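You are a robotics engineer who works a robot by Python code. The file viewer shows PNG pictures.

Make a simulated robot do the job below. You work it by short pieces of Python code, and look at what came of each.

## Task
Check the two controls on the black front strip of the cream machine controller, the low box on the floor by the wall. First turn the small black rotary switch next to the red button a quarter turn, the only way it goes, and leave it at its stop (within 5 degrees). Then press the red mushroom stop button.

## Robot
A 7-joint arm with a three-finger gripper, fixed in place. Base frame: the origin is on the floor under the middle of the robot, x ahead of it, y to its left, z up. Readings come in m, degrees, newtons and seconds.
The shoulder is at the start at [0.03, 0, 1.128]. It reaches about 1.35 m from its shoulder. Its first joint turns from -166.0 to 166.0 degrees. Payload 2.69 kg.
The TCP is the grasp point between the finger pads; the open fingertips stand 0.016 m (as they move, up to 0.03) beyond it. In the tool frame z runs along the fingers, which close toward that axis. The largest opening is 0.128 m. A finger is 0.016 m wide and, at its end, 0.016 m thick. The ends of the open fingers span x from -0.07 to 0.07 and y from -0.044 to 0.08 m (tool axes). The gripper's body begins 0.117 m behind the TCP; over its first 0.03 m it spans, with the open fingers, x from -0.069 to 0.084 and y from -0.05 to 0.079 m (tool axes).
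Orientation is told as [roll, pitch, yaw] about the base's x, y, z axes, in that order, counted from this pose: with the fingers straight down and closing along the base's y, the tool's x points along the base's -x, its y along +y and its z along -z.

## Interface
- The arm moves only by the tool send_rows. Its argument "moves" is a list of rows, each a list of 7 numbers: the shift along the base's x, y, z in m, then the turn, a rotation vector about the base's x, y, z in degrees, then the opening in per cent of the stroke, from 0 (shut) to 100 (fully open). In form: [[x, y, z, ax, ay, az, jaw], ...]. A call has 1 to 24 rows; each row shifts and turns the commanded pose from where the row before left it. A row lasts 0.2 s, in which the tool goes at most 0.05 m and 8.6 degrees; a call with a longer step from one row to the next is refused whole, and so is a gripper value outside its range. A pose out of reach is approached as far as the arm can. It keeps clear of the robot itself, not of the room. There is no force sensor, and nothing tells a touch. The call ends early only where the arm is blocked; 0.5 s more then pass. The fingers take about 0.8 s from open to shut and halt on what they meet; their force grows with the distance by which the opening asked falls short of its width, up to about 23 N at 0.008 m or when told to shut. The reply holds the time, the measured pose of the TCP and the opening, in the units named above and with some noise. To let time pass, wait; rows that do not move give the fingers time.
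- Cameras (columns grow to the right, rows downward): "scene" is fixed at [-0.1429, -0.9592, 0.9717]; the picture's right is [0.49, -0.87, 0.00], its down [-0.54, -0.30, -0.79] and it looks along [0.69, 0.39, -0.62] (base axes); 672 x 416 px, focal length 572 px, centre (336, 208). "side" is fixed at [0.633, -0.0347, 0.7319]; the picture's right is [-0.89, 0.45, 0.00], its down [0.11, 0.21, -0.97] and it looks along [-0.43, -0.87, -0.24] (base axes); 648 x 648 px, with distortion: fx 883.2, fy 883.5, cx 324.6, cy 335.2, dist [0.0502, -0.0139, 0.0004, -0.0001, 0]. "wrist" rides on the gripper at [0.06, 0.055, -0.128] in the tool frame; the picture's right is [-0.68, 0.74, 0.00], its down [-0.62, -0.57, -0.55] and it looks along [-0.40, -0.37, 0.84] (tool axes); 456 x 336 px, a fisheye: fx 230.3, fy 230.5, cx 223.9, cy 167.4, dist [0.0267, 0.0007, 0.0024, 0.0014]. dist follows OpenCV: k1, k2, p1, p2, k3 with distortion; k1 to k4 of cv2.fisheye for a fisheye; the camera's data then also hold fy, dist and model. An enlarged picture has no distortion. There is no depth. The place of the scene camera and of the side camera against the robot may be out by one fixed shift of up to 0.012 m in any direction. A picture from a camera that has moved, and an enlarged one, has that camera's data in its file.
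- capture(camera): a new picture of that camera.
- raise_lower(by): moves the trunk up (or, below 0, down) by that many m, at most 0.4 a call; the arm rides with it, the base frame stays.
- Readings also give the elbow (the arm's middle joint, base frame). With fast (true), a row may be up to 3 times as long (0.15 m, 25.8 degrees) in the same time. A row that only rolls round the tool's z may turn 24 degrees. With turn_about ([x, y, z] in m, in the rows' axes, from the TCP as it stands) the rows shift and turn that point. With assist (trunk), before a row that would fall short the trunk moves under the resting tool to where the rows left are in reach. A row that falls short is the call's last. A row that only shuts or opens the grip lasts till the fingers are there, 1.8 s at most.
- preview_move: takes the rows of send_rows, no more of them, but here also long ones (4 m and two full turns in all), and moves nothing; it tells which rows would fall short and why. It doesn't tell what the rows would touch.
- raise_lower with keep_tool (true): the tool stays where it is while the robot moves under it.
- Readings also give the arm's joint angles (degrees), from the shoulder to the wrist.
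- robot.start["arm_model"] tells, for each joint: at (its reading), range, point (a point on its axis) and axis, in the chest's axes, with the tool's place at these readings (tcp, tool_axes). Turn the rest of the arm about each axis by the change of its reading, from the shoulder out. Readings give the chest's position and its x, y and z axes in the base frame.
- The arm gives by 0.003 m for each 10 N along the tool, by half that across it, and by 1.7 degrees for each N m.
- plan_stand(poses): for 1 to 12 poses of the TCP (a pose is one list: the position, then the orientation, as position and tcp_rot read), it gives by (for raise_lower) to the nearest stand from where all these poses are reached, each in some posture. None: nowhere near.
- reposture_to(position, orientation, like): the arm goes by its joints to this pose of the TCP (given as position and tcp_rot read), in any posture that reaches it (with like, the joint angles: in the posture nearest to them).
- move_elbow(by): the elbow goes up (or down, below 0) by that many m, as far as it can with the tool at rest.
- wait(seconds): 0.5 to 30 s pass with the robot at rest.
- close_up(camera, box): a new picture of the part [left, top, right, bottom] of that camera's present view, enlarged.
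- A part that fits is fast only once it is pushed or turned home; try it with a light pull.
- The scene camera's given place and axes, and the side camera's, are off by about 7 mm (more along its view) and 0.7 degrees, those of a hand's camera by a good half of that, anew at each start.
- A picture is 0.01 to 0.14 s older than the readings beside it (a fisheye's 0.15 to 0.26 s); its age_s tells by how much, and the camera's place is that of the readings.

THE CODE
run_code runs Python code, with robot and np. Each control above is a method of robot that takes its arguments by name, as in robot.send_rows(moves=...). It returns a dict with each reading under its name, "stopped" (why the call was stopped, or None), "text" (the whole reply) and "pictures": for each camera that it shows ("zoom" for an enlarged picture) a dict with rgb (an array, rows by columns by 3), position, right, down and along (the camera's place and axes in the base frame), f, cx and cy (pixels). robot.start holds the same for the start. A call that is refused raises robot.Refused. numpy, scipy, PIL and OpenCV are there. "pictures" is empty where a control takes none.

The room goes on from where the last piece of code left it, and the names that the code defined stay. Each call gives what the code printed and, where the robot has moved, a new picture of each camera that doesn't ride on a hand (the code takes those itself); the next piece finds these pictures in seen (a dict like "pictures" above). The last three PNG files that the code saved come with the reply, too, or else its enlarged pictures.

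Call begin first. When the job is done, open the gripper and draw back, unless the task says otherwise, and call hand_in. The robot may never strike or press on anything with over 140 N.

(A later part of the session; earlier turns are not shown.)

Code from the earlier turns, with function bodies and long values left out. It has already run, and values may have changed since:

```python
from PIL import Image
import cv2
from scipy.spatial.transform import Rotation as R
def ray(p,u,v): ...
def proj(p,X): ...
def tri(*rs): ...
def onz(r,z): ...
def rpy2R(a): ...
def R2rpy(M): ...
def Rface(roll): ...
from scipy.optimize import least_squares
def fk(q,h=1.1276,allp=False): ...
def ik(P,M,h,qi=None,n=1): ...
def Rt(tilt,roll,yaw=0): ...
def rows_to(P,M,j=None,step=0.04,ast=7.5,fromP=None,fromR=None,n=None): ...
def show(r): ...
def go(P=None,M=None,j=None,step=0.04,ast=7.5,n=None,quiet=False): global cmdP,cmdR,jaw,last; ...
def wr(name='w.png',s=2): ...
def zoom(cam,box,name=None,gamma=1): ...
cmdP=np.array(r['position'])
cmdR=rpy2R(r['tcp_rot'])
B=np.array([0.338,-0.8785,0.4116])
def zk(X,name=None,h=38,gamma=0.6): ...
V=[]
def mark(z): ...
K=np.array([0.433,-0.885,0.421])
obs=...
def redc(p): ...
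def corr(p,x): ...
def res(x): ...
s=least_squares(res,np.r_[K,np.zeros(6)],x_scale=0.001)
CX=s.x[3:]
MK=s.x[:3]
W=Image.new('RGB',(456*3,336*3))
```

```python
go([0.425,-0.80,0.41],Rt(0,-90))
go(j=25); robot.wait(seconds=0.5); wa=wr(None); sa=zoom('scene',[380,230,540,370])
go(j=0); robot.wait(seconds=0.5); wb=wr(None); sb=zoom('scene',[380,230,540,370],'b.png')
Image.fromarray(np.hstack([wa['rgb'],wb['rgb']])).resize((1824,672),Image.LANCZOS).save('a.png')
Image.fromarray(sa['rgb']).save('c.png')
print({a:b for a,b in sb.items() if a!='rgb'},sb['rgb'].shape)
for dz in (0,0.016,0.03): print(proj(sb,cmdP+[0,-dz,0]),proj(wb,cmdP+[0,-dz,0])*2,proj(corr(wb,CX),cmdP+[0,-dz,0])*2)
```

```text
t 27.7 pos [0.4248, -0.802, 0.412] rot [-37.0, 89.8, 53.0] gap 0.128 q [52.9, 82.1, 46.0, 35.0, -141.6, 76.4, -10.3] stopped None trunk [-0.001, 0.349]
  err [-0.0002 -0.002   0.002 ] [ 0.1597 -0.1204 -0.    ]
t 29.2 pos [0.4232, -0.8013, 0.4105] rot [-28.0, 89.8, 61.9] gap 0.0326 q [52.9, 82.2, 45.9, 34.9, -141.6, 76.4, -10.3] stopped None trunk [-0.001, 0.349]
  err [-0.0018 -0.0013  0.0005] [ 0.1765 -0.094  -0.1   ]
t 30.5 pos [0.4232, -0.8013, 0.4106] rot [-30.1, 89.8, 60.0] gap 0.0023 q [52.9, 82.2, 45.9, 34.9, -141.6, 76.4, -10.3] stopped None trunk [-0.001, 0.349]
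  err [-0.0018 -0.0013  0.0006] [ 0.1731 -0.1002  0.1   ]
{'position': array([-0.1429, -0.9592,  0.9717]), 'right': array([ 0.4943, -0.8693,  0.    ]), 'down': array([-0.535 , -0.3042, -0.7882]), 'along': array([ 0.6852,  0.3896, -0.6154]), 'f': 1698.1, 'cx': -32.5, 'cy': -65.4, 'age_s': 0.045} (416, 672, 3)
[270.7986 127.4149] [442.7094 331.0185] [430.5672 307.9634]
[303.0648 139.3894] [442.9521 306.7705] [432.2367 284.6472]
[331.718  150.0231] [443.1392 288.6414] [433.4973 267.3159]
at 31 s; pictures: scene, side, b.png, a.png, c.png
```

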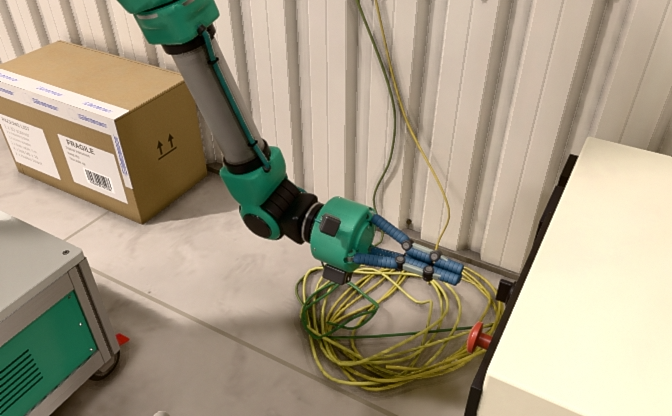

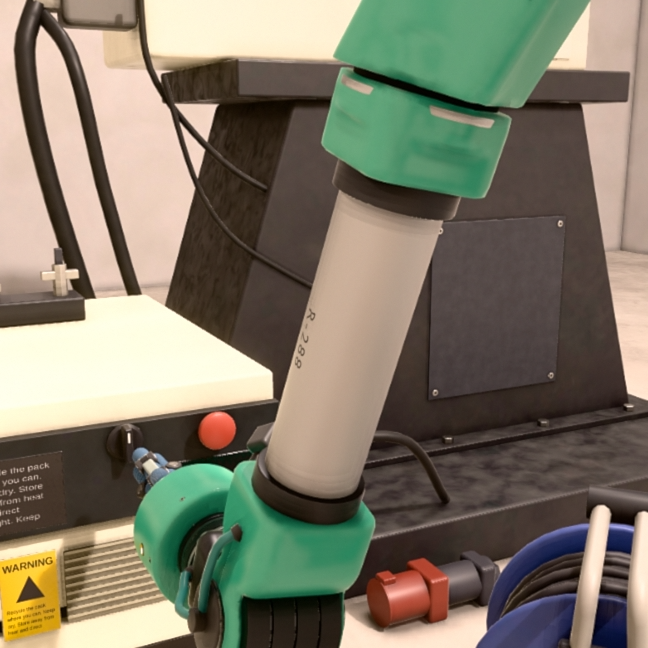

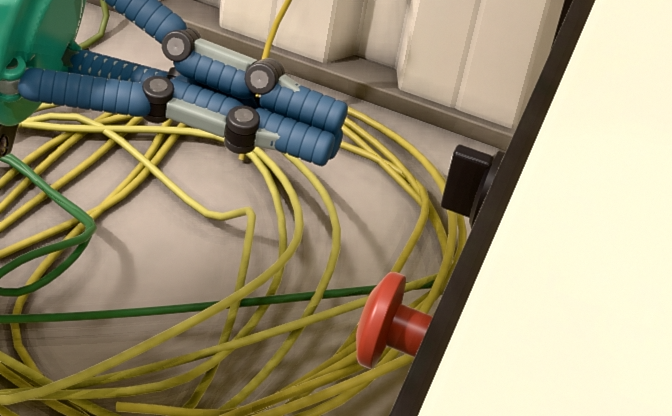

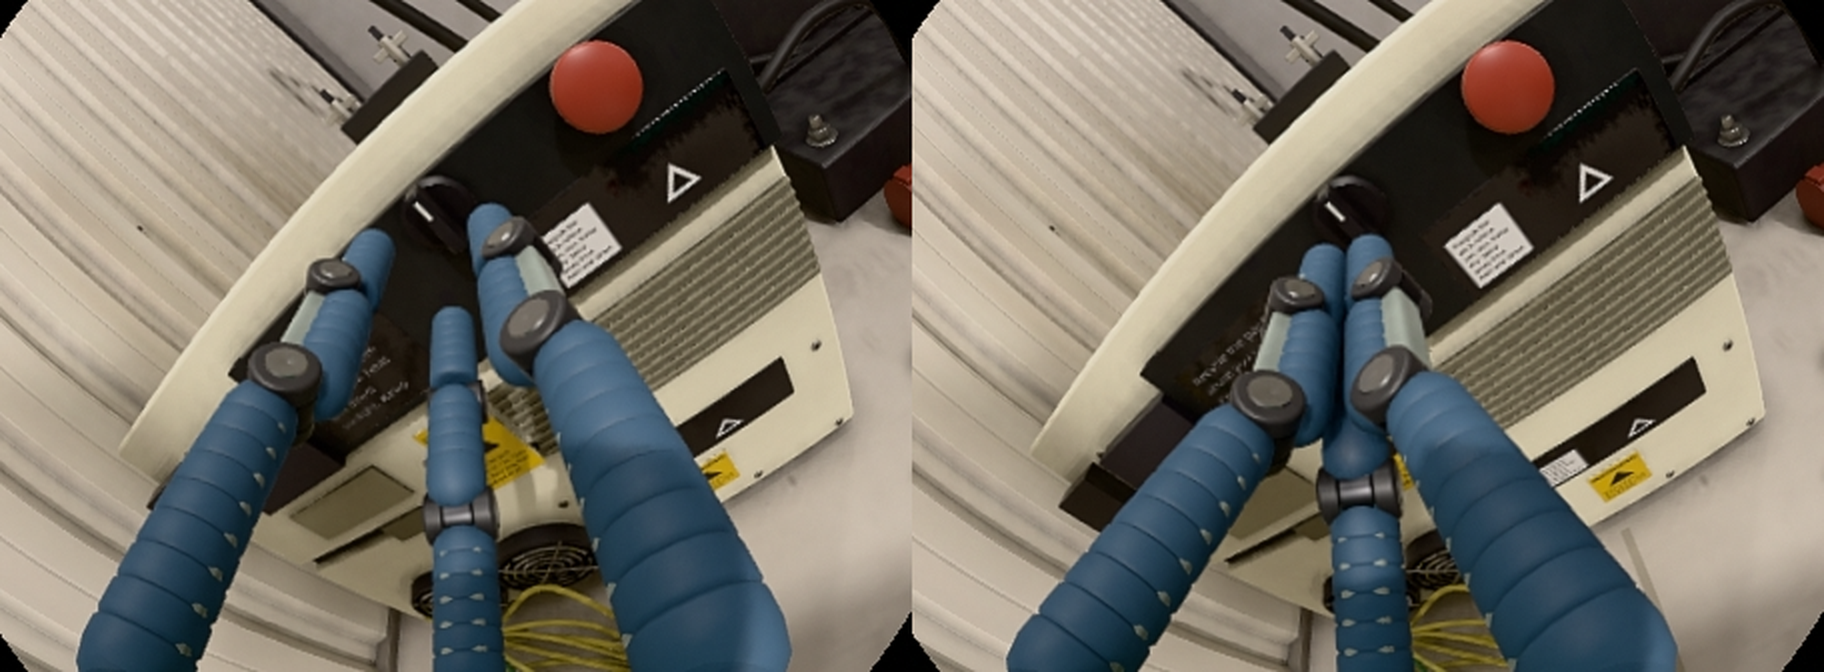

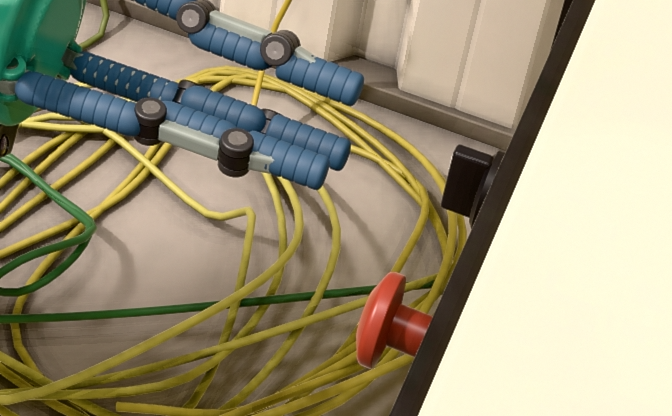

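```python
from PIL import ImageDraw
V.append(zk(MK)); print(mark(V[-1]))
obs=obs[:8]+[tuple(mark(V[-1])[0][0])]
def res2(x): return np.r_[res(x),(x[1]+0.885)/0.002]
s=least_squares(res2,np.r_[MK,CX],x_scale=0.001); print(s.x,s.fun.round(1)); CX=s.x[3:];MK=s.x[:3]
def ony(r,y): o,d=r; return o+d*(y-o[1])/d[1]
def ortho(z,y,c=(0.425,0.41),half=0.03,n=480,CXX=None):
    zc=corr(z,CX) if CXX is None else z
    xs=c[0]+np.linspace(half,-half,n); zs=c[1]+np.linspace(half,-half,n)
    X,Z=np.meshgrid(xs,zs); d=np.stack([X,np.full_like(X,y),Z],-1)-zc['position']
    w=d@zc['along']; u=zc['cx']+zc['f']*(d@zc['right'])/w; v=zc['cy']+zc['f']*(d@zc['down'])/w
    im=cv2.remap(z['rgb'],u.astype('float32'),v.astype('float32'),cv2.INTER_LINEAR)
    im=(255*(im/255.)**0.6).astype('uint8')
    for k in np.arange(-half,half+1e-6,0.01):
        t=int(round((k+half)/(2*half)*(n-1))); col=(255,0,0) if abs(k)<1e-6 else (0,160,255)
        for e in range(0,n,8): im[t,e:e+2]=col; im[e:e+2,t]=col
    return im
Image.fromarray(np.vstack([np.hstack([ortho(V[i],MK[1]) for i in (1,2,6)]),np.hstack([ortho(V[i],MK[1]-0.019) for i in (1,2,6)])])).save('a.png')
```

```text
[(array([211.8767, 185.6798]), array([0.6913, 0.7225]), array([ 9.0973, 64.2148]))]
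[ 0.4252 -0.8835  0.418   0.0053  0.0024  0.0058 -0.0143 -0.0076 -0.006 ] [-2.1  0.6  2.2 -1.8 -1.   0.1 -1.   0.2 -1.   0.1  1.4 -1.3  0.9  1.1
 -1.1  1.2  1.1  0.3  1.8  0.8  1.9 -2.  -1.1 -0.9  0.7]
at 31 s; pictures: a.png
```

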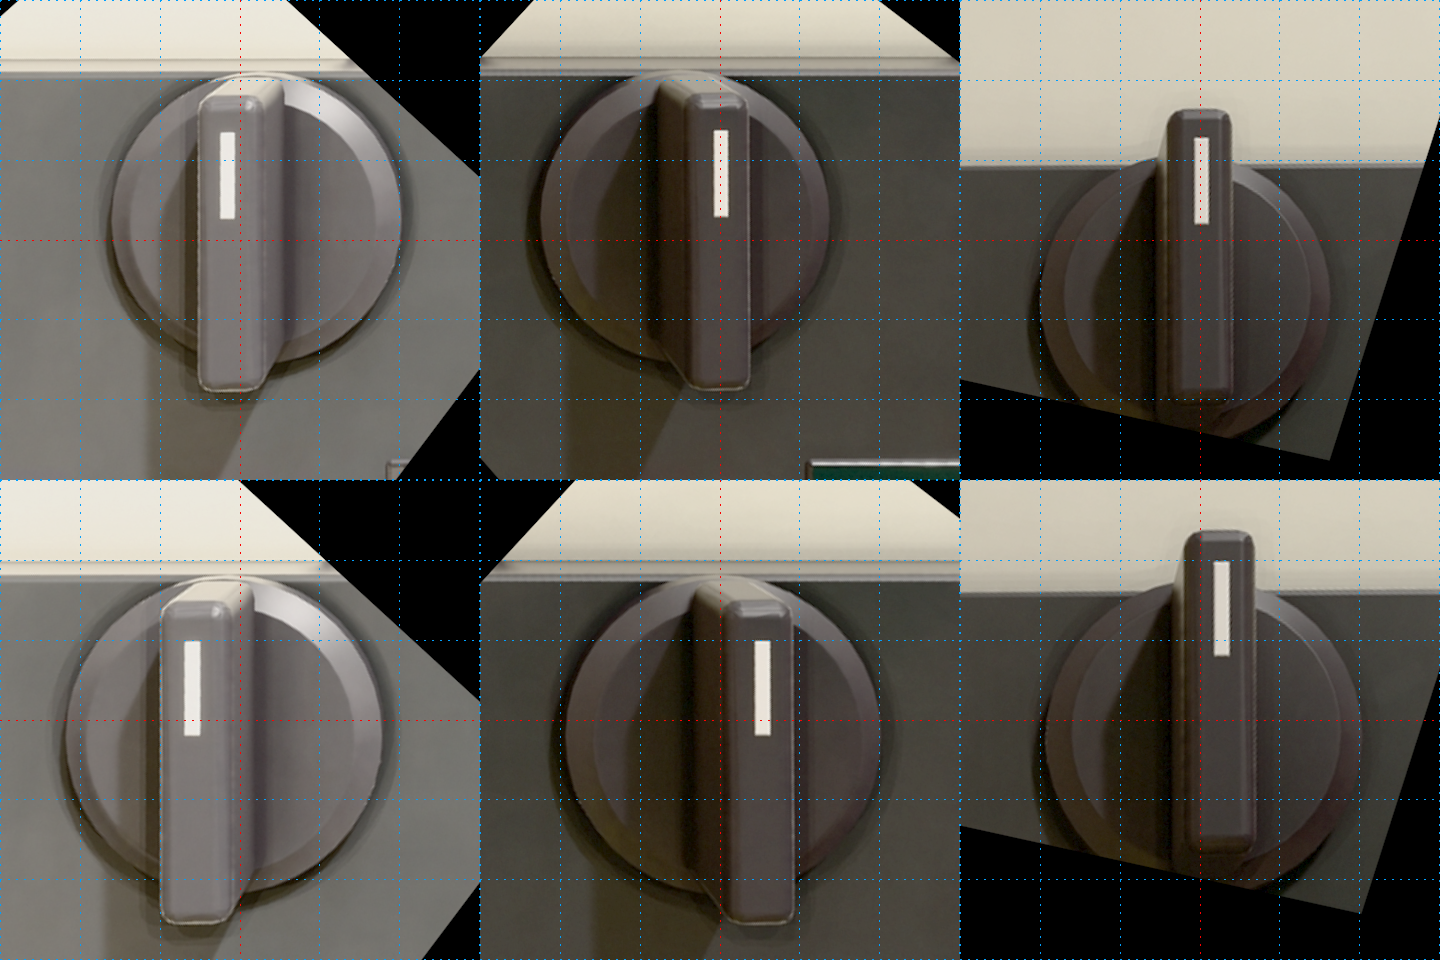

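```python
KC=np.array([0.4252,-0.885,0.409])
def settle(P,M=None,it=2,tol=0.0007):
    P=np.array(P,float)
    r=go(P+off,M,step=0.015,quiet=True)
    for i in range(it):
        r=robot.wait(seconds=0.5)
        e=P-np.array(r['position'])
        if np.linalg.norm(e)<tol: break
        off[:]=off+0.8*e
        r=go(P+off,M,quiet=True)
    r=robot.wait(seconds=0.5); show(r); print(' off',off,'err',np.array(r['position'])-P)
    return r
off=np.zeros(3)
go(j=28,quiet=True)
settle([0.4292,-0.848,0.409],Rt(0,-90))
wz=zk(KC,'a.png',h=55); sa=zoom('scene',[440,240,552,352],'b.png',0.7); da=zoom('side',[70,390,190,510],'c.png',0.7)
```

```text
t 35.8 pos [0.4308, -0.8465, 0.4093] rot [-24.9, 89.8, 65.1] gap 0.0362 q [54.7, 86.4, 41.0, 31.2, -142.8, 72.4, -12.7] stopped None trunk [-0.001, 0.349]
 off [0.0036 0.0004 0.0007] err [0.0016 0.0015 0.0003]
at 36 s; pictures: scene, side, a.png, b.png, c.png
```

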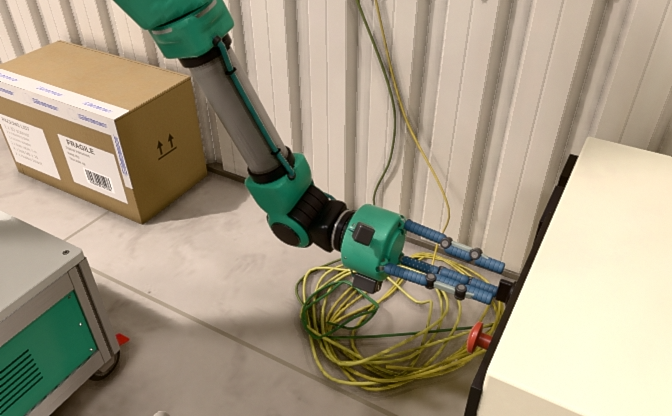

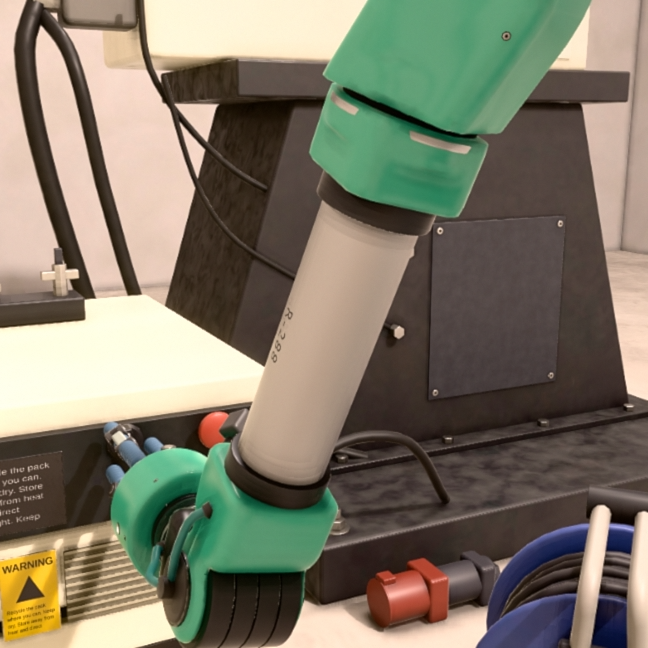

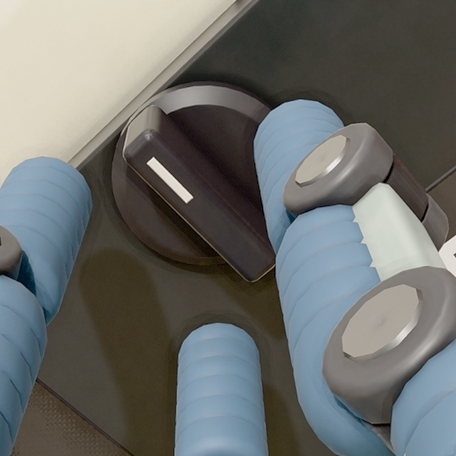

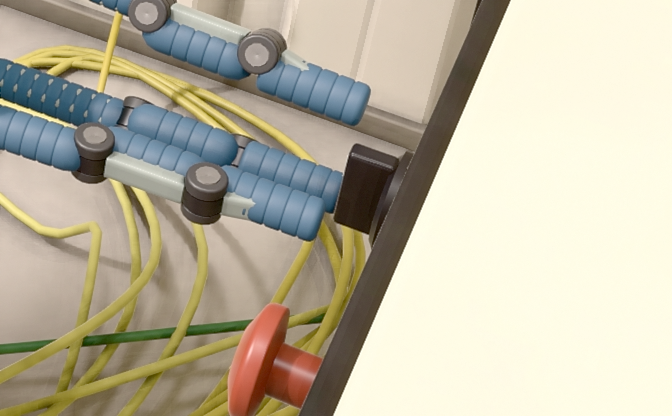

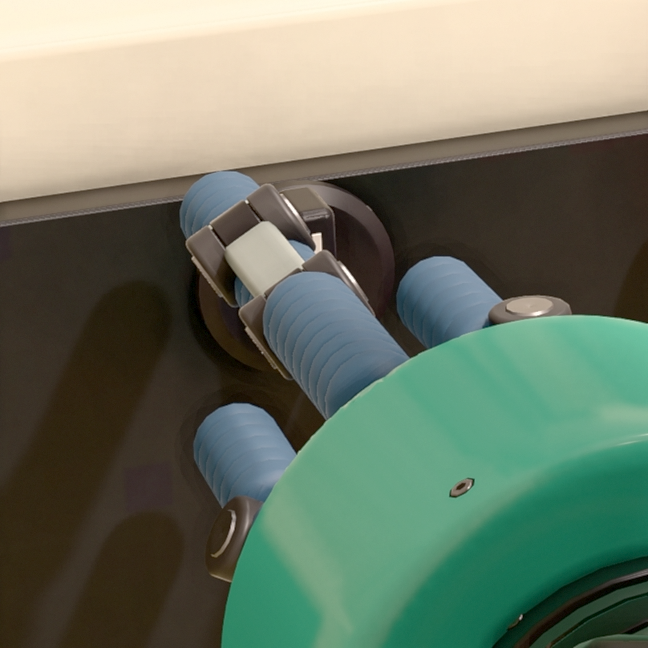

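```python
P=np.array(last['position']); rr=0.0181+0.008
pts={'single':((319,221),(P[0]-rr,P[2])),'upper':((366,105),(P[0]+rr/2,P[2]+rr*0.866)),
'knob front top':((354,148),(0.4252,0.4275)),'knob front bot':((336,220),(0.4252,0.3905)),'knob base top':((396,163),(0.4252,0.4275)),'knob base bot':((373,233),(0.4252,0.3905))}
for k,(u,(x,z)) in pts.items():
    X=onz(ray(sa,*u),z); print(k,X,'dx',X[0]-x)
print(P)
```

```text
single [ 0.4138 -0.88    0.4092] dx 0.009197319995139897
upper [ 0.4554 -0.8805  0.4318] dx 0.01168379197167796
knob front top [ 0.4363 -0.8826  0.4275] dx 0.011141115885811903
knob front bot [ 0.4359 -0.8826  0.3905] dx 0.010694289220211095
knob base top [ 0.4364 -0.8978  0.4275] dx 0.01119499154962822
knob base bot [ 0.4363 -0.8964  0.3905] dx 0.011108976564653927
[ 0.4307 -0.8464  0.4092]
at 36 s; pictures: none, as the robot has not moved
```

```python
go(cmdP+[-0.0015,-0.0125,0],step=0.004); show(robot.wait(seconds=0.7))
wz=zk(KC,'a.png',h=55); sa=zoom('scene',[440,240,552,352],'b.png',0.7)
```

```text
t 36.9 pos [0.4298, -0.8582, 0.41] rot [-22.3, 89.8, 67.8] gap 0.0362 q [55.4, 87.3, 39.9, 30.4, -143.2, 71.5, -13.1] stopped None trunk [-0.001, 0.349]
  err [-0.0015  0.0019  0.0003] [ 0.1851 -0.0757  0.1   ]
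t 37.6 pos [0.4299, -0.8581, 0.4101] rot [-25.2, 89.9, 64.8] gap 0.0362 q [55.4, 87.3, 39.9, 30.4, -143.2, 71.5, -13.1] stopped None trunk [-0.001, 0.349]
at 38 s; pictures: scene, side, a.png, b.png
```

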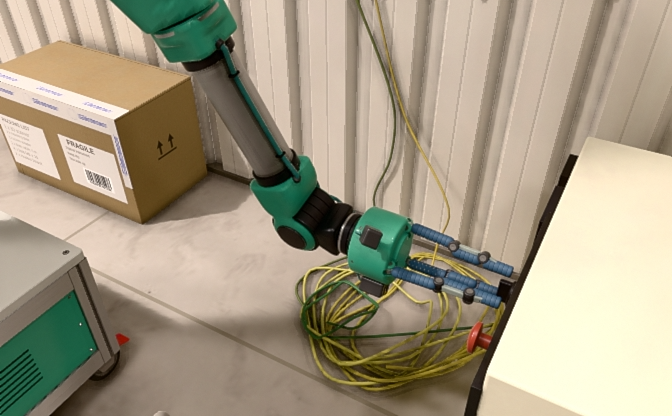

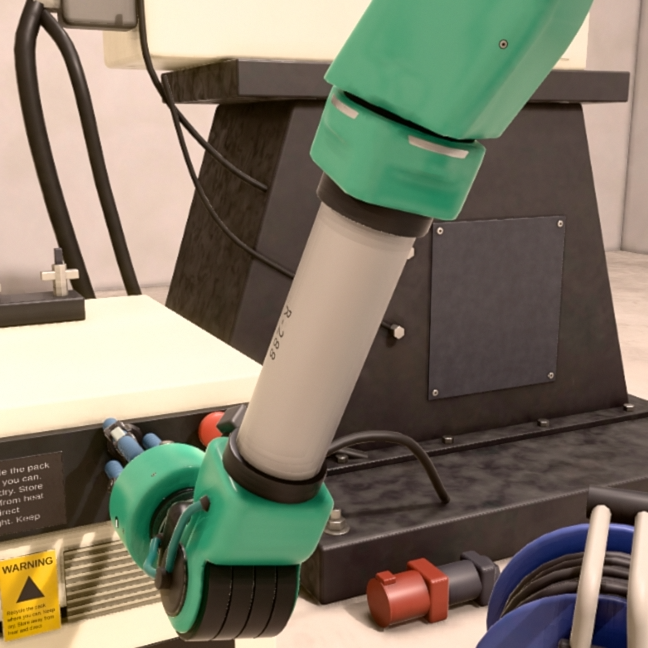

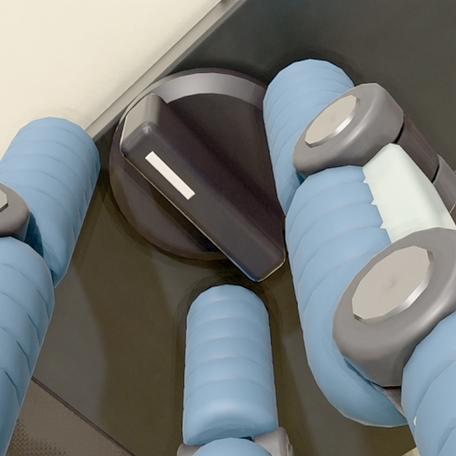

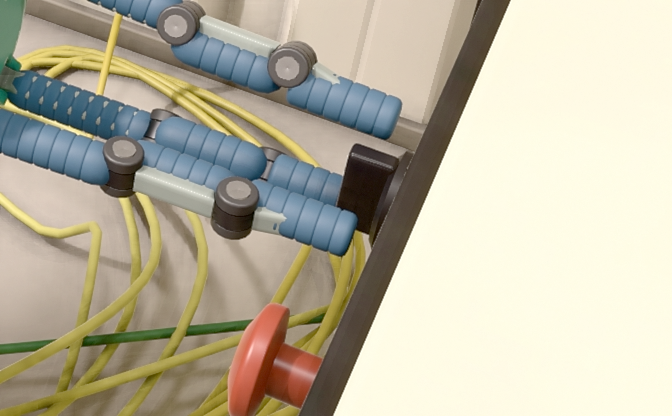

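```python
go(cmdP+[-0.0005,-0.002,-0.001],step=0.004)
go(j=17); go(j=5,n=3); show(robot.wait(seconds=0.7))
wz=zk(KC,'a.png',h=55); sa=zoom('scene',[440,240,552,352],'b.png',0.7); da=zoom('side',[70,390,190,510],'c.png',0.7)
```

```text
t 38.3 pos [0.4289, -0.8625, 0.4078] rot [-22.5, 89.8, 67.5] gap 0.0362 q [55.6, 87.9, 39.4, 29.9, -143.4, 71.2, -13.3] stopped None trunk [-0.001, 0.349]
  err [-0.0019 -0.0004 -0.0009] [ 0.1848 -0.0765 -0.    ]
t 39.0 pos [0.429, -0.8625, 0.4073] rot [-19.0, 89.8, 71.0] gap 0.0222 q [55.6, 88.0, 39.3, 29.9, -143.3, 71.1, -13.3] stopped None trunk [-0.001, 0.349]
  err [-0.0018 -0.0004 -0.0014] [ 0.1891 -0.0651 -0.    ]
t 40.2 pos [0.4297, -0.8628, 0.4085] rot [-20.0, 89.7, 70.1] gap 0.0161 q [55.5, 87.9, 39.3, 29.9, -143.4, 71.1, -13.3] stopped None trunk [-0.001, 0.349]
  err [-0.0011 -0.0007 -0.0002] [ 0.282  -0.1024  0.1   ]
t 40.9 pos [0.4297, -0.8628, 0.4085] rot [-18.6, 89.9, 71.6] gap 0.0161 q [55.5, 87.9, 39.3, 29.9, -143.4, 71.1, -13.3] stopped None trunk [-0.001, 0.349]
at 41 s; pictures: scene, side, a.png, b.png, c.png
```

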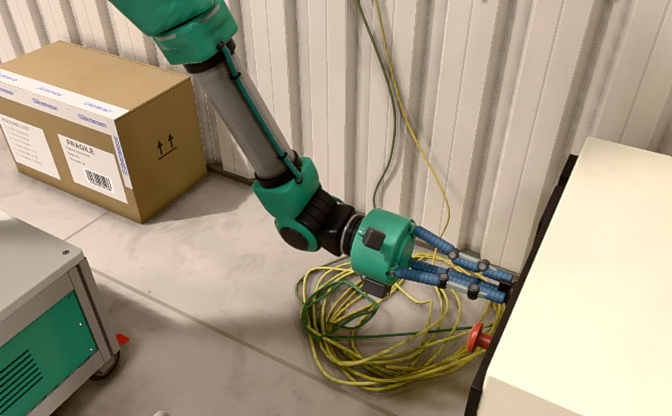

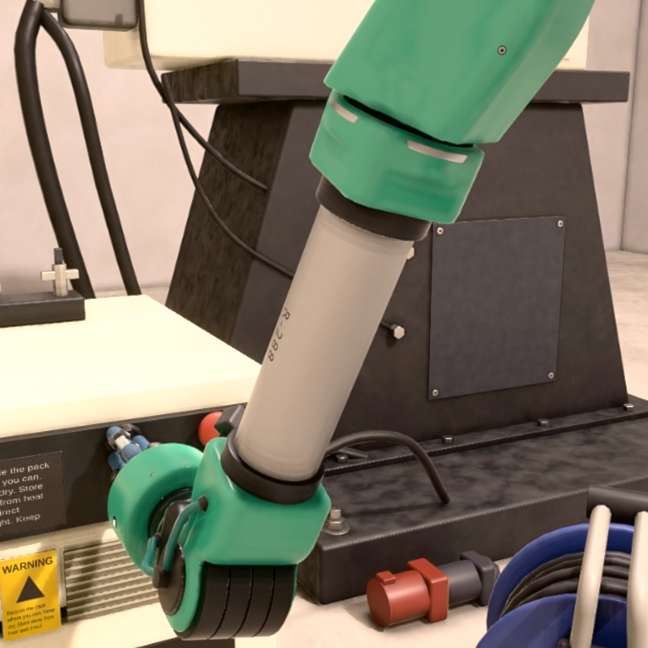

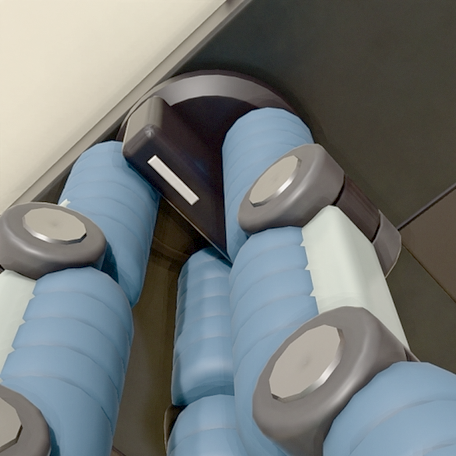

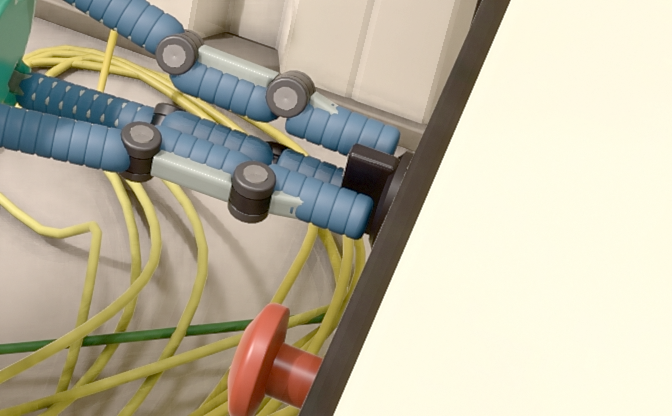

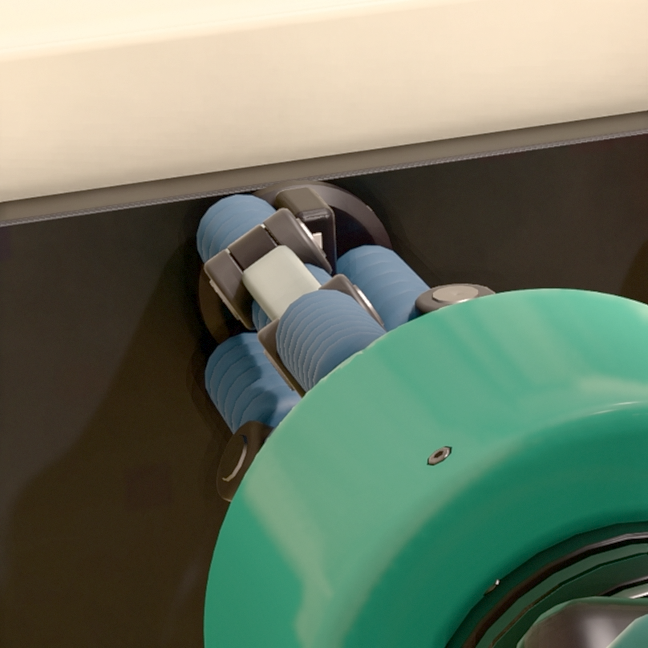

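```python
def markang(z):
    zc=corr(z,CX); out=[]
    for mu,v,L in mark(z):
        a=ony(ray(zc,*(mu+v*L[1]/2)),MK[1]);b=ony(ray(zc,*(mu-v*L[1]/2)),MK[1])
        c=(a+b)/2
        if np.linalg.norm(c-KC)>0.016: continue
        if np.linalg.norm(a-KC)<np.linalg.norm(b-KC): a,b=b,a
        d=a-b; out.append((round(float(np.degrees(np.arctan2(-d[0],d[2]))),2),c,round(float(np.linalg.norm(d)),4)))
    return out
print([markang(z)[0][0] for z in V if markang(z)], markang(wz))
G0=cmdP.copy(); AXC=G0-np.array([0.004,0,0]); ang=0
def turn(a,stepdeg=2):
    global ang,cmdP,cmdR
    n=int(np.ceil(abs(a-ang)/stepdeg)); rows=[];p,m=cmdP,cmdR
    for t in np.linspace(ang,a,n+1)[1:]:
        Q=R.from_rotvec([0,-np.radians(t),0]).as_matrix()
        P=AXC+Q@(G0-AXC);M=Q@Rt(0,-90)
        rows+=rows_to(P,M,fromP=p,fromR=m,n=1);p,m=P,M
    r=robot.send_rows(moves=rows)
    if r['stopped']: print(r['text'])
    cmdP,cmdR,ang=p,m,a
    r=robot.wait(seconds=0.5); show(r)
    print(' hand angle',-np.degrees(R.from_matrix(rpy2R(r['tcp_rot'])@Rt(0,-90).T).as_rotvec())[1],'pos err',np.array(r['position'])-cmdP)
turn(8)
wz=zk(KC,'a.png',h=55); print(markang(wz)); da=zoom('side',[70,390,190,510],'c.png',0.7)
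```

```text
[0.08, 0.24, -0.27, -0.23, -0.26, -0.23, -0.34, 0.34] []
t 42.6 pos [0.4298, -0.8628, 0.4089] rot [-90.2, 81.9, -0.1] gap 0.0161 q [55.5, 87.9, 39.9, 29.1, -143.5, 71.1, -5.4] stopped None trunk [-0.001, 0.349]
 hand angle 8.09997326846303 pos err [-0.001  -0.0007 -0.0004]
[(8.19, array([ 0.4236, -0.8835,  0.4188]), 0.0107)]
at 43 s; pictures: scene, side, a.png, c.png
```

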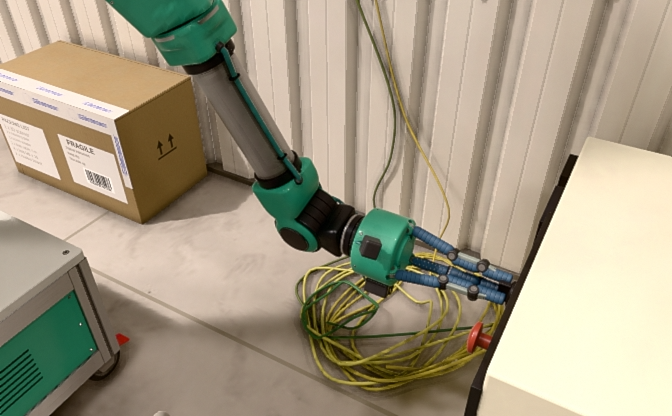

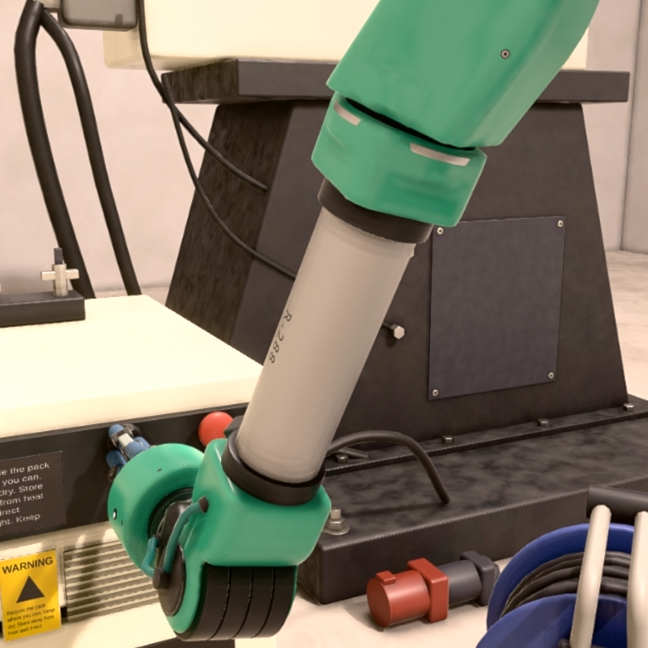

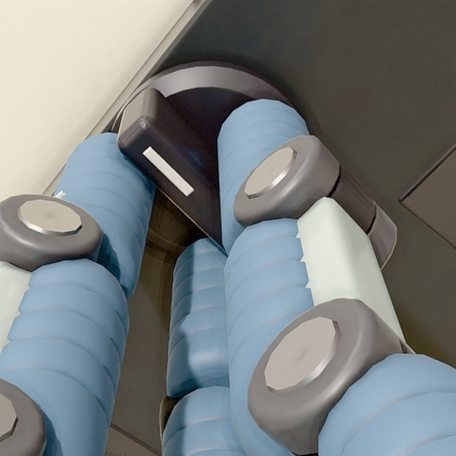

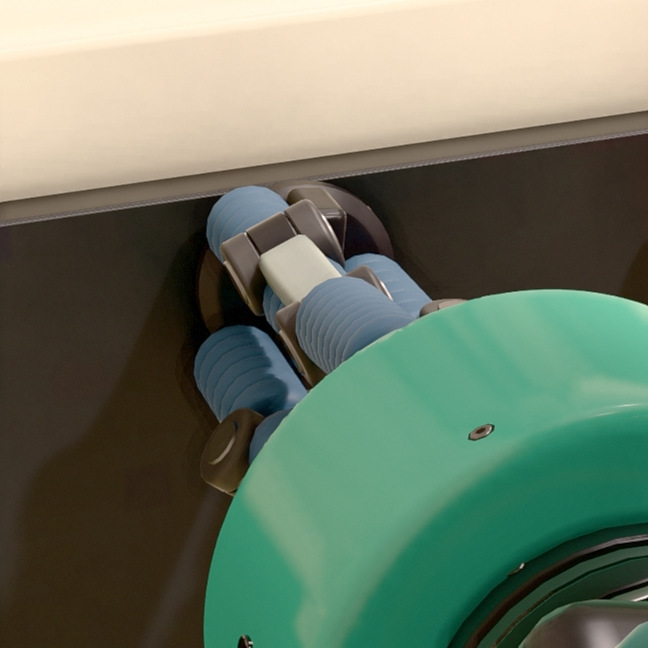

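```python
for a in (30,60,85):
    turn(a,3)
    wz=zk(KC,'a.png',h=55); m=markang(wz); print(m)
    if m and abs(m[0][0]-a)>5: break
da=zoom('side',[70,390,190,510],'c.png',0.7)
```

```text
t 44.9 pos [0.4302, -0.8615, 0.4099] rot [-90.0, 59.8, 0.5] gap 0.0161 q [55.6, 87.0, 42.1, 27.3, -143.7, 70.6, 16.5] stopped None trunk [-0.001, 0.349]
 hand angle 30.19980655198629 pos err [-0.0001  0.0006 -0.0008]
[]
t 47.8 pos [0.4294, -0.863, 0.4121] rot [-90.0, 29.7, 0.3] gap 0.0161 q [55.7, 86.3, 44.8, 24.3, -143.5, 69.9, 45.9] stopped None trunk [-0.001, 0.349]
 hand angle 60.29985694152344 pos err [ 0.0006 -0.0009 -0.0001]
[(58.94, array([ 0.4143, -0.8835,  0.4149]), 0.0054)]
t 50.7 pos [0.4275, -0.8622, 0.4144] rot [-90.3, 4.5, 0.3] gap 0.0161 q [55.8, 85.8, 47.1, 21.6, -143.4, 69.4, 70.7] stopped None trunk [-0.001, 0.349]
 hand angle 85.50032769461501 pos err [ 0.0004 -0.0001  0.0017]
[]
at 51 s; pictures: scene, side, a.png, c.png
```

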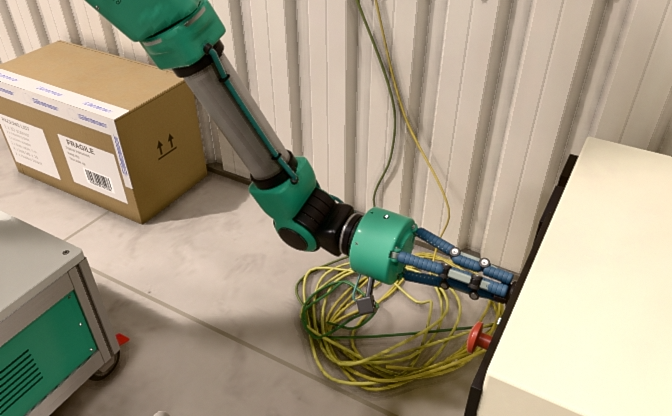

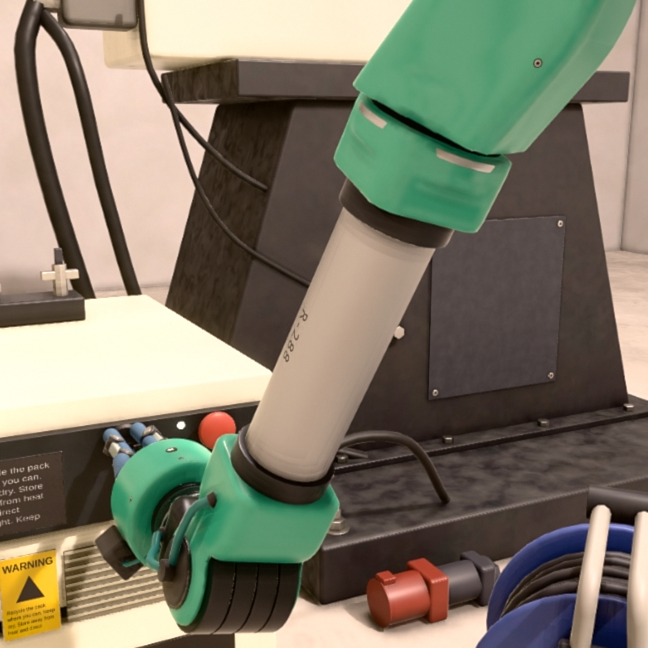

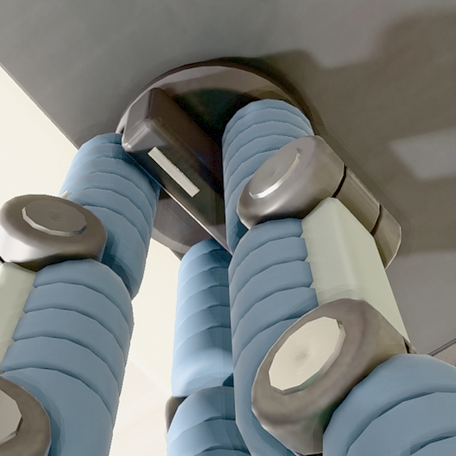

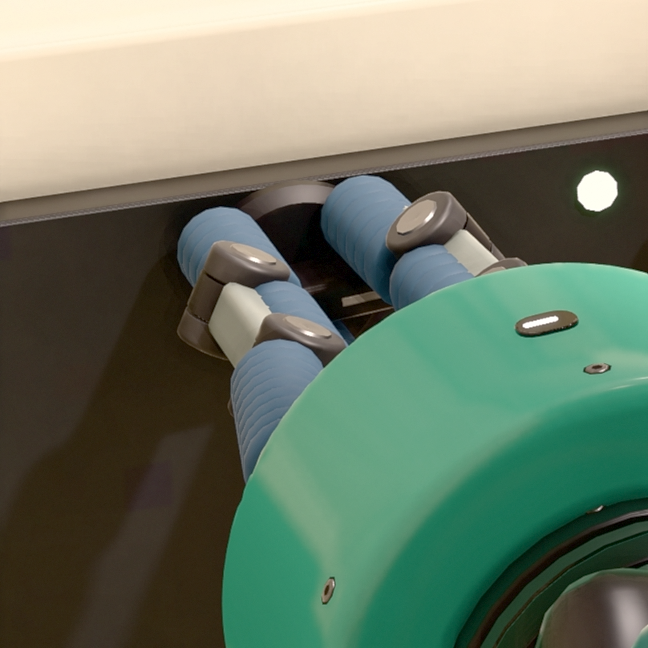

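```python
def mark(z):
    out=[]
    g=z['rgb'].min(2).astype(float)
    for th in (170,140,110,90):
        n,l,st,c=cv2.connectedComponentsWithStats((g>th).astype('uint8'))
        for i in range(1,n):
            if 150<st[i,4]<3000:
                ys,xs=np.nonzero(l==i); P=np.c_[xs,ys].astype(float); mu=P.mean(0)
                w,v=np.linalg.eigh(np.cov((P-mu).T)); L=np.sqrt(12*w)
                if 3.5<L[1]/L[0]<10 and st[i,4]>0.85*L[0]*L[1]: out.append((mu,v[:,1],L))
    return out
print(markang(wz))
for a in (89,92):
    turn(a,1.5)
    wz=zk(KC,'a.png',h=55); print(markang(wz))
```

```text
[(85.06, array([ 0.416 , -0.8835,  0.4091]), 0.011), (177.65, array([ 0.4317, -0.8835,  0.3983]), 0.0056), (85.2, array([ 0.416 , -0.8835,  0.409 ]), 0.011)]
t 54.6 pos [0.4272, -0.8622, 0.4145] rot [-90.2, 0.5, 0.3] gap 0.0161 q [55.8, 85.7, 47.5, 21.2, -143.4, 69.2, 74.6] stopped None trunk [-0.001, 0.349]
 hand angle 89.50019933569875 pos err [ 0.0003 -0.0001  0.0018]
[(89.63, array([ 0.4157, -0.8835,  0.409 ]), 0.0109), (89.51, array([ 0.4156, -0.8835,  0.409 ]), 0.011)]
t 56.2 pos [0.427, -0.8622, 0.4146] rot [-90.2, -0.8, 0.3] gap 0.0161 q [55.8, 85.9, 48.1, 20.0, -143.3, 68.9, 75.8] stopped None trunk [-0.001, 0.349]
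 hand angle 90.8002005836486 pos err [ 0.0003 -0.0001  0.0019]
[(90.05, array([ 0.4163, -0.8835,  0.4075]), 0.0109), (90.13, array([ 0.4162, -0.8835,  0.4075]), 0.011)]
at 56 s; pictures: scene, side, a.png
```

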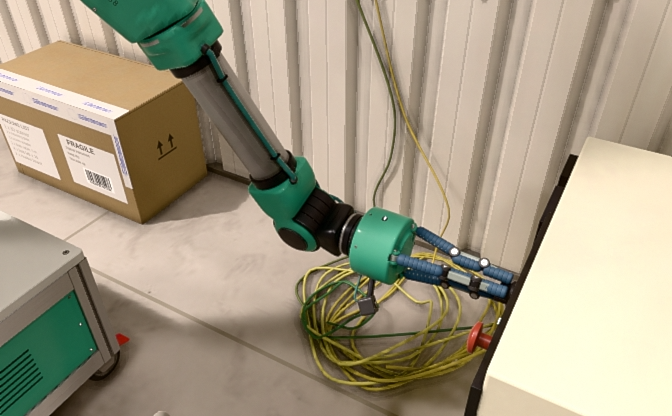

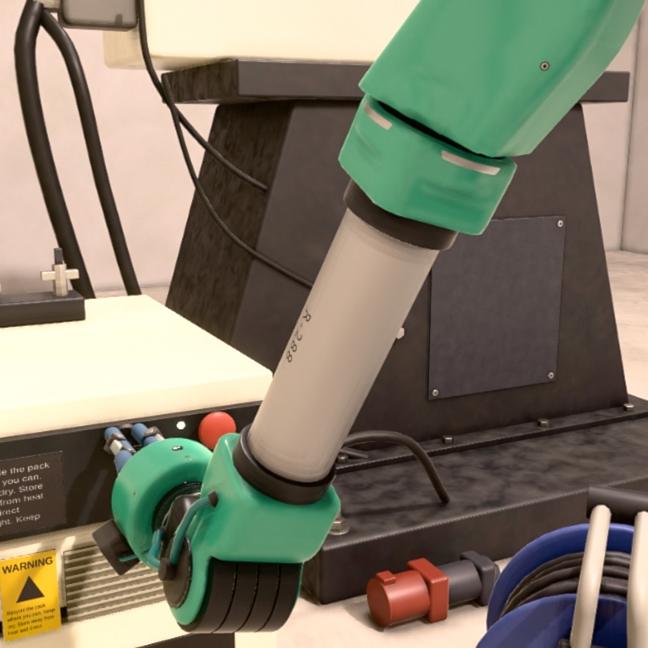

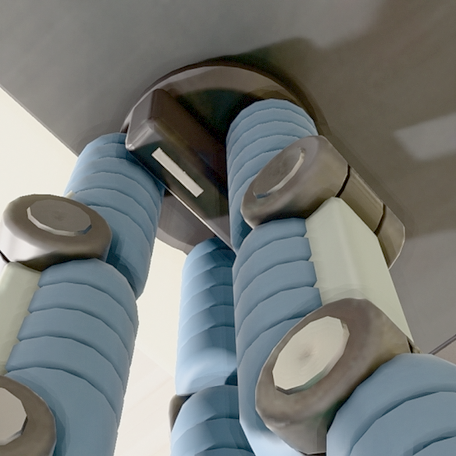

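```python
turn(90.3,1)
go(j=14,n=2,quiet=True); go(j=32,n=3); robot.wait(seconds=0.5)
go(cmdP+[0,0.03,0],step=0.008,quiet=True); go(cmdP+[0,0.04,0],step=0.02); go(j=70,n=3,quiet=True); robot.wait(seconds=0.5)
wz=zk(KC,'a.png',h=45); print(markang(wz))
VB=[zk(np.array([0.33,-0.875,0.409]),'b.png',h=45)]
sa=zoom('scene',[430,260,542,372],'c.png',0.7)
```

```text
t 59.8 pos [0.4271, -0.8622, 0.4145] rot [-90.2, -0.4, 0.3] gap 0.0161 q [55.8, 86.0, 48.0, 20.1, -143.3, 68.9, 75.2] stopped None trunk [-0.001, 0.349]
 hand angle 90.40020020816867 pos err [ 0.0003 -0.0001  0.0018]
t 62.1 pos [0.4254, -0.8626, 0.4122] rot [-90.3, -0.4, -0.2] gap 0.0412 q [55.8, 86.4, 47.8, 19.9, -142.8, 69.2, 75.1] stopped None trunk [-0.001, 0.349]
  err [-0.0014 -0.0005 -0.0005] [-0.3002 -0.0995 -0.2018]
t 65.0 pos [0.4263, -0.7922, 0.4132] rot [-90.1, -0.4, 0.0] gap 0.0412 q [52.3, 79.9, 55.4, 25.0, -140.7, 74.6, 78.1] stopped None trunk [-0.011, 0.339]
  err [-0.0005 -0.0001  0.0005] [-0.1    -0.1    -0.0006]
[(90.18, array([ 0.4161, -0.8835,  0.4091]), 0.0106), (90.25, array([ 0.4162, -0.8835,  0.409 ]), 0.0107), (89.84, array([ 0.4162, -0.8835,  0.409 ]), 0.0107), (90.14, array([ 0.4162, -0.8835,  0.409 ]), 0.0108)]
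at 68 s; pictures: scene, side, a.png, b.png, c.png
```

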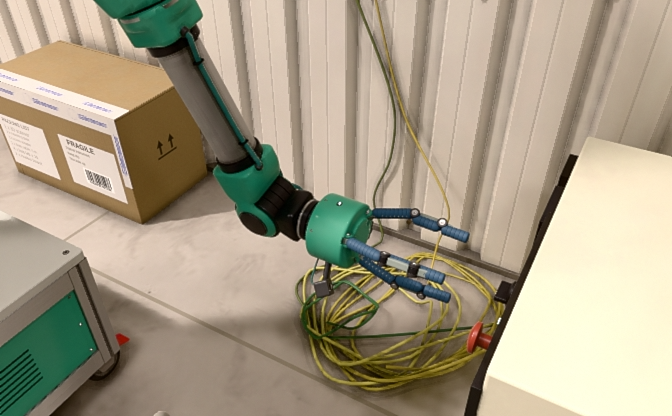

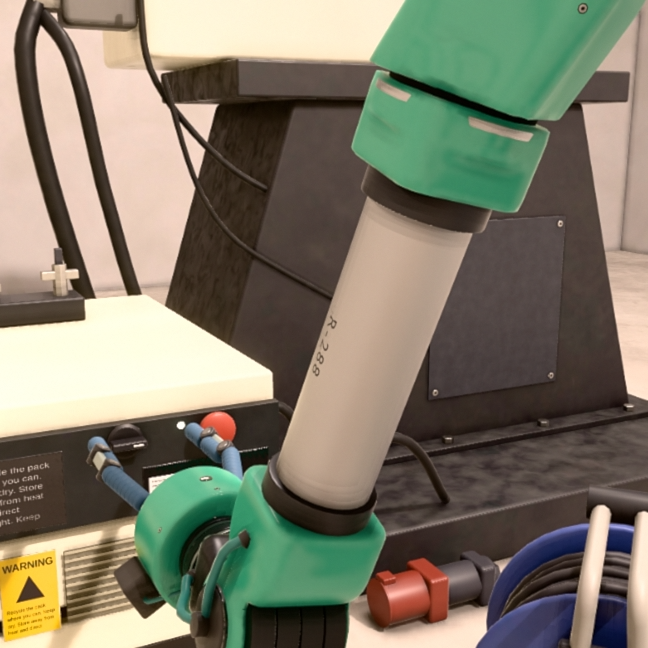

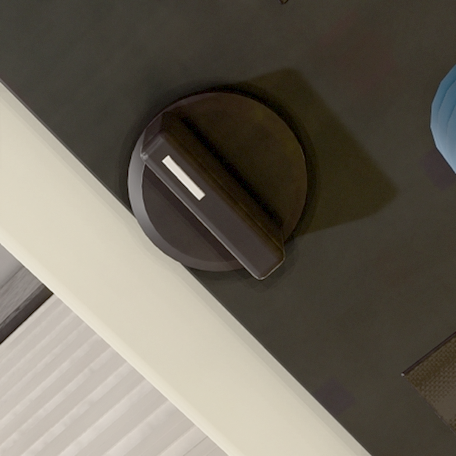

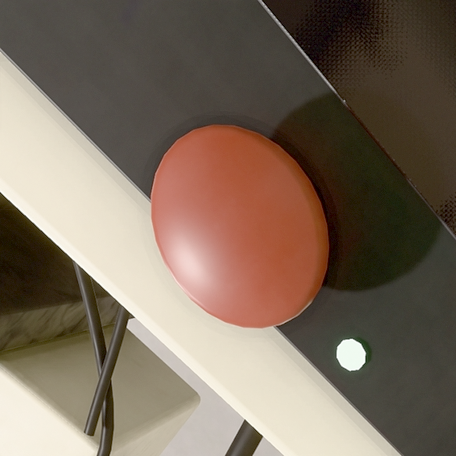

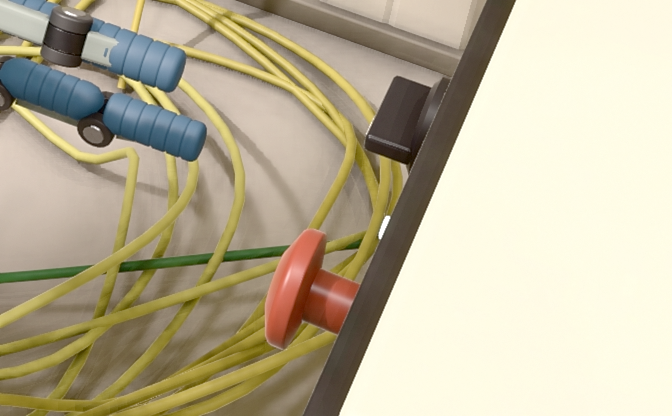

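```python
rs=[]
for i in (0,1,2,3,7,8):
    p=V[i]['full']; c=redc(p); rs.append(ray(corr(p,CX),*c[0]))
rs.append(ray(corr(VB[0],CX),240,226))
print(tri(*rs))
print('scene dome',onz(ray(sa,274,282),0.409),'rim',onz(ray(sa,297,289),0.409), 'stem base',onz(ray(sa,352,311),0.409))
BC=tri(*rs)[0]
go(j=0,n=4,quiet=True)
go([BC[0]+0.001,-0.80,0.409],Rt(0,-90),step=0.02)
go([BC[0]+0.001,-0.825,0.409],step=0.01); show(robot.wait(seconds=0.5))
wz=zk(BC,'a.png',h=60); sa0=zoom('scene',[430,280,542,392],'b.png',0.7); da=zoom('side',[150,380,270,500],'c.png',0.7)
```

```text
(array([ 0.3269, -0.8875,  0.4105]), [0.0003382028531757044, 0.001309313105232597, 0.0014522638429963796, 0.0007935689081563819, 0.002009127358166493, 0.000585279845051343, 0.0006623316397372644])
scene dome [ 0.3409 -0.8748  0.409 ] rim [ 0.3418 -0.8825  0.409 ] stem base [ 0.342  -0.9013  0.409 ]
t 74.5 pos [0.3272, -0.8008, 0.4075] rot [37.6, 89.9, 127.8] gap 0.0021 q [60.4, 78.8, 51.4, 38.2, -150.1, 79.8, -5.8] stopped None trunk [-0.011, 0.339]
  err [-0.0007 -0.0008 -0.0015] [0.0791 0.0612 0.2   ]
t 75.6 pos [0.3265, -0.8268, 0.4084] rot [-16.6, 89.7, 73.7] gap 0.0021 q [61.5, 80.1, 49.3, 36.8, -151.1, 77.7, -6.6] stopped None trunk [-0.011, 0.339]
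  err [-0.0014 -0.0018 -0.0006] [ 0.2877 -0.085   0.3   ]
t 76.2 pos [0.3265, -0.8265, 0.4083] rot [-13.6, 89.8, 76.6] gap 0.0021 q [61.5, 80.1, 49.4, 36.8, -151.0, 77.7, -6.6] stopped None trunk [-0.003, 0.347]
at 77 s; pictures: scene, side, a.png, b.png, c.png
```

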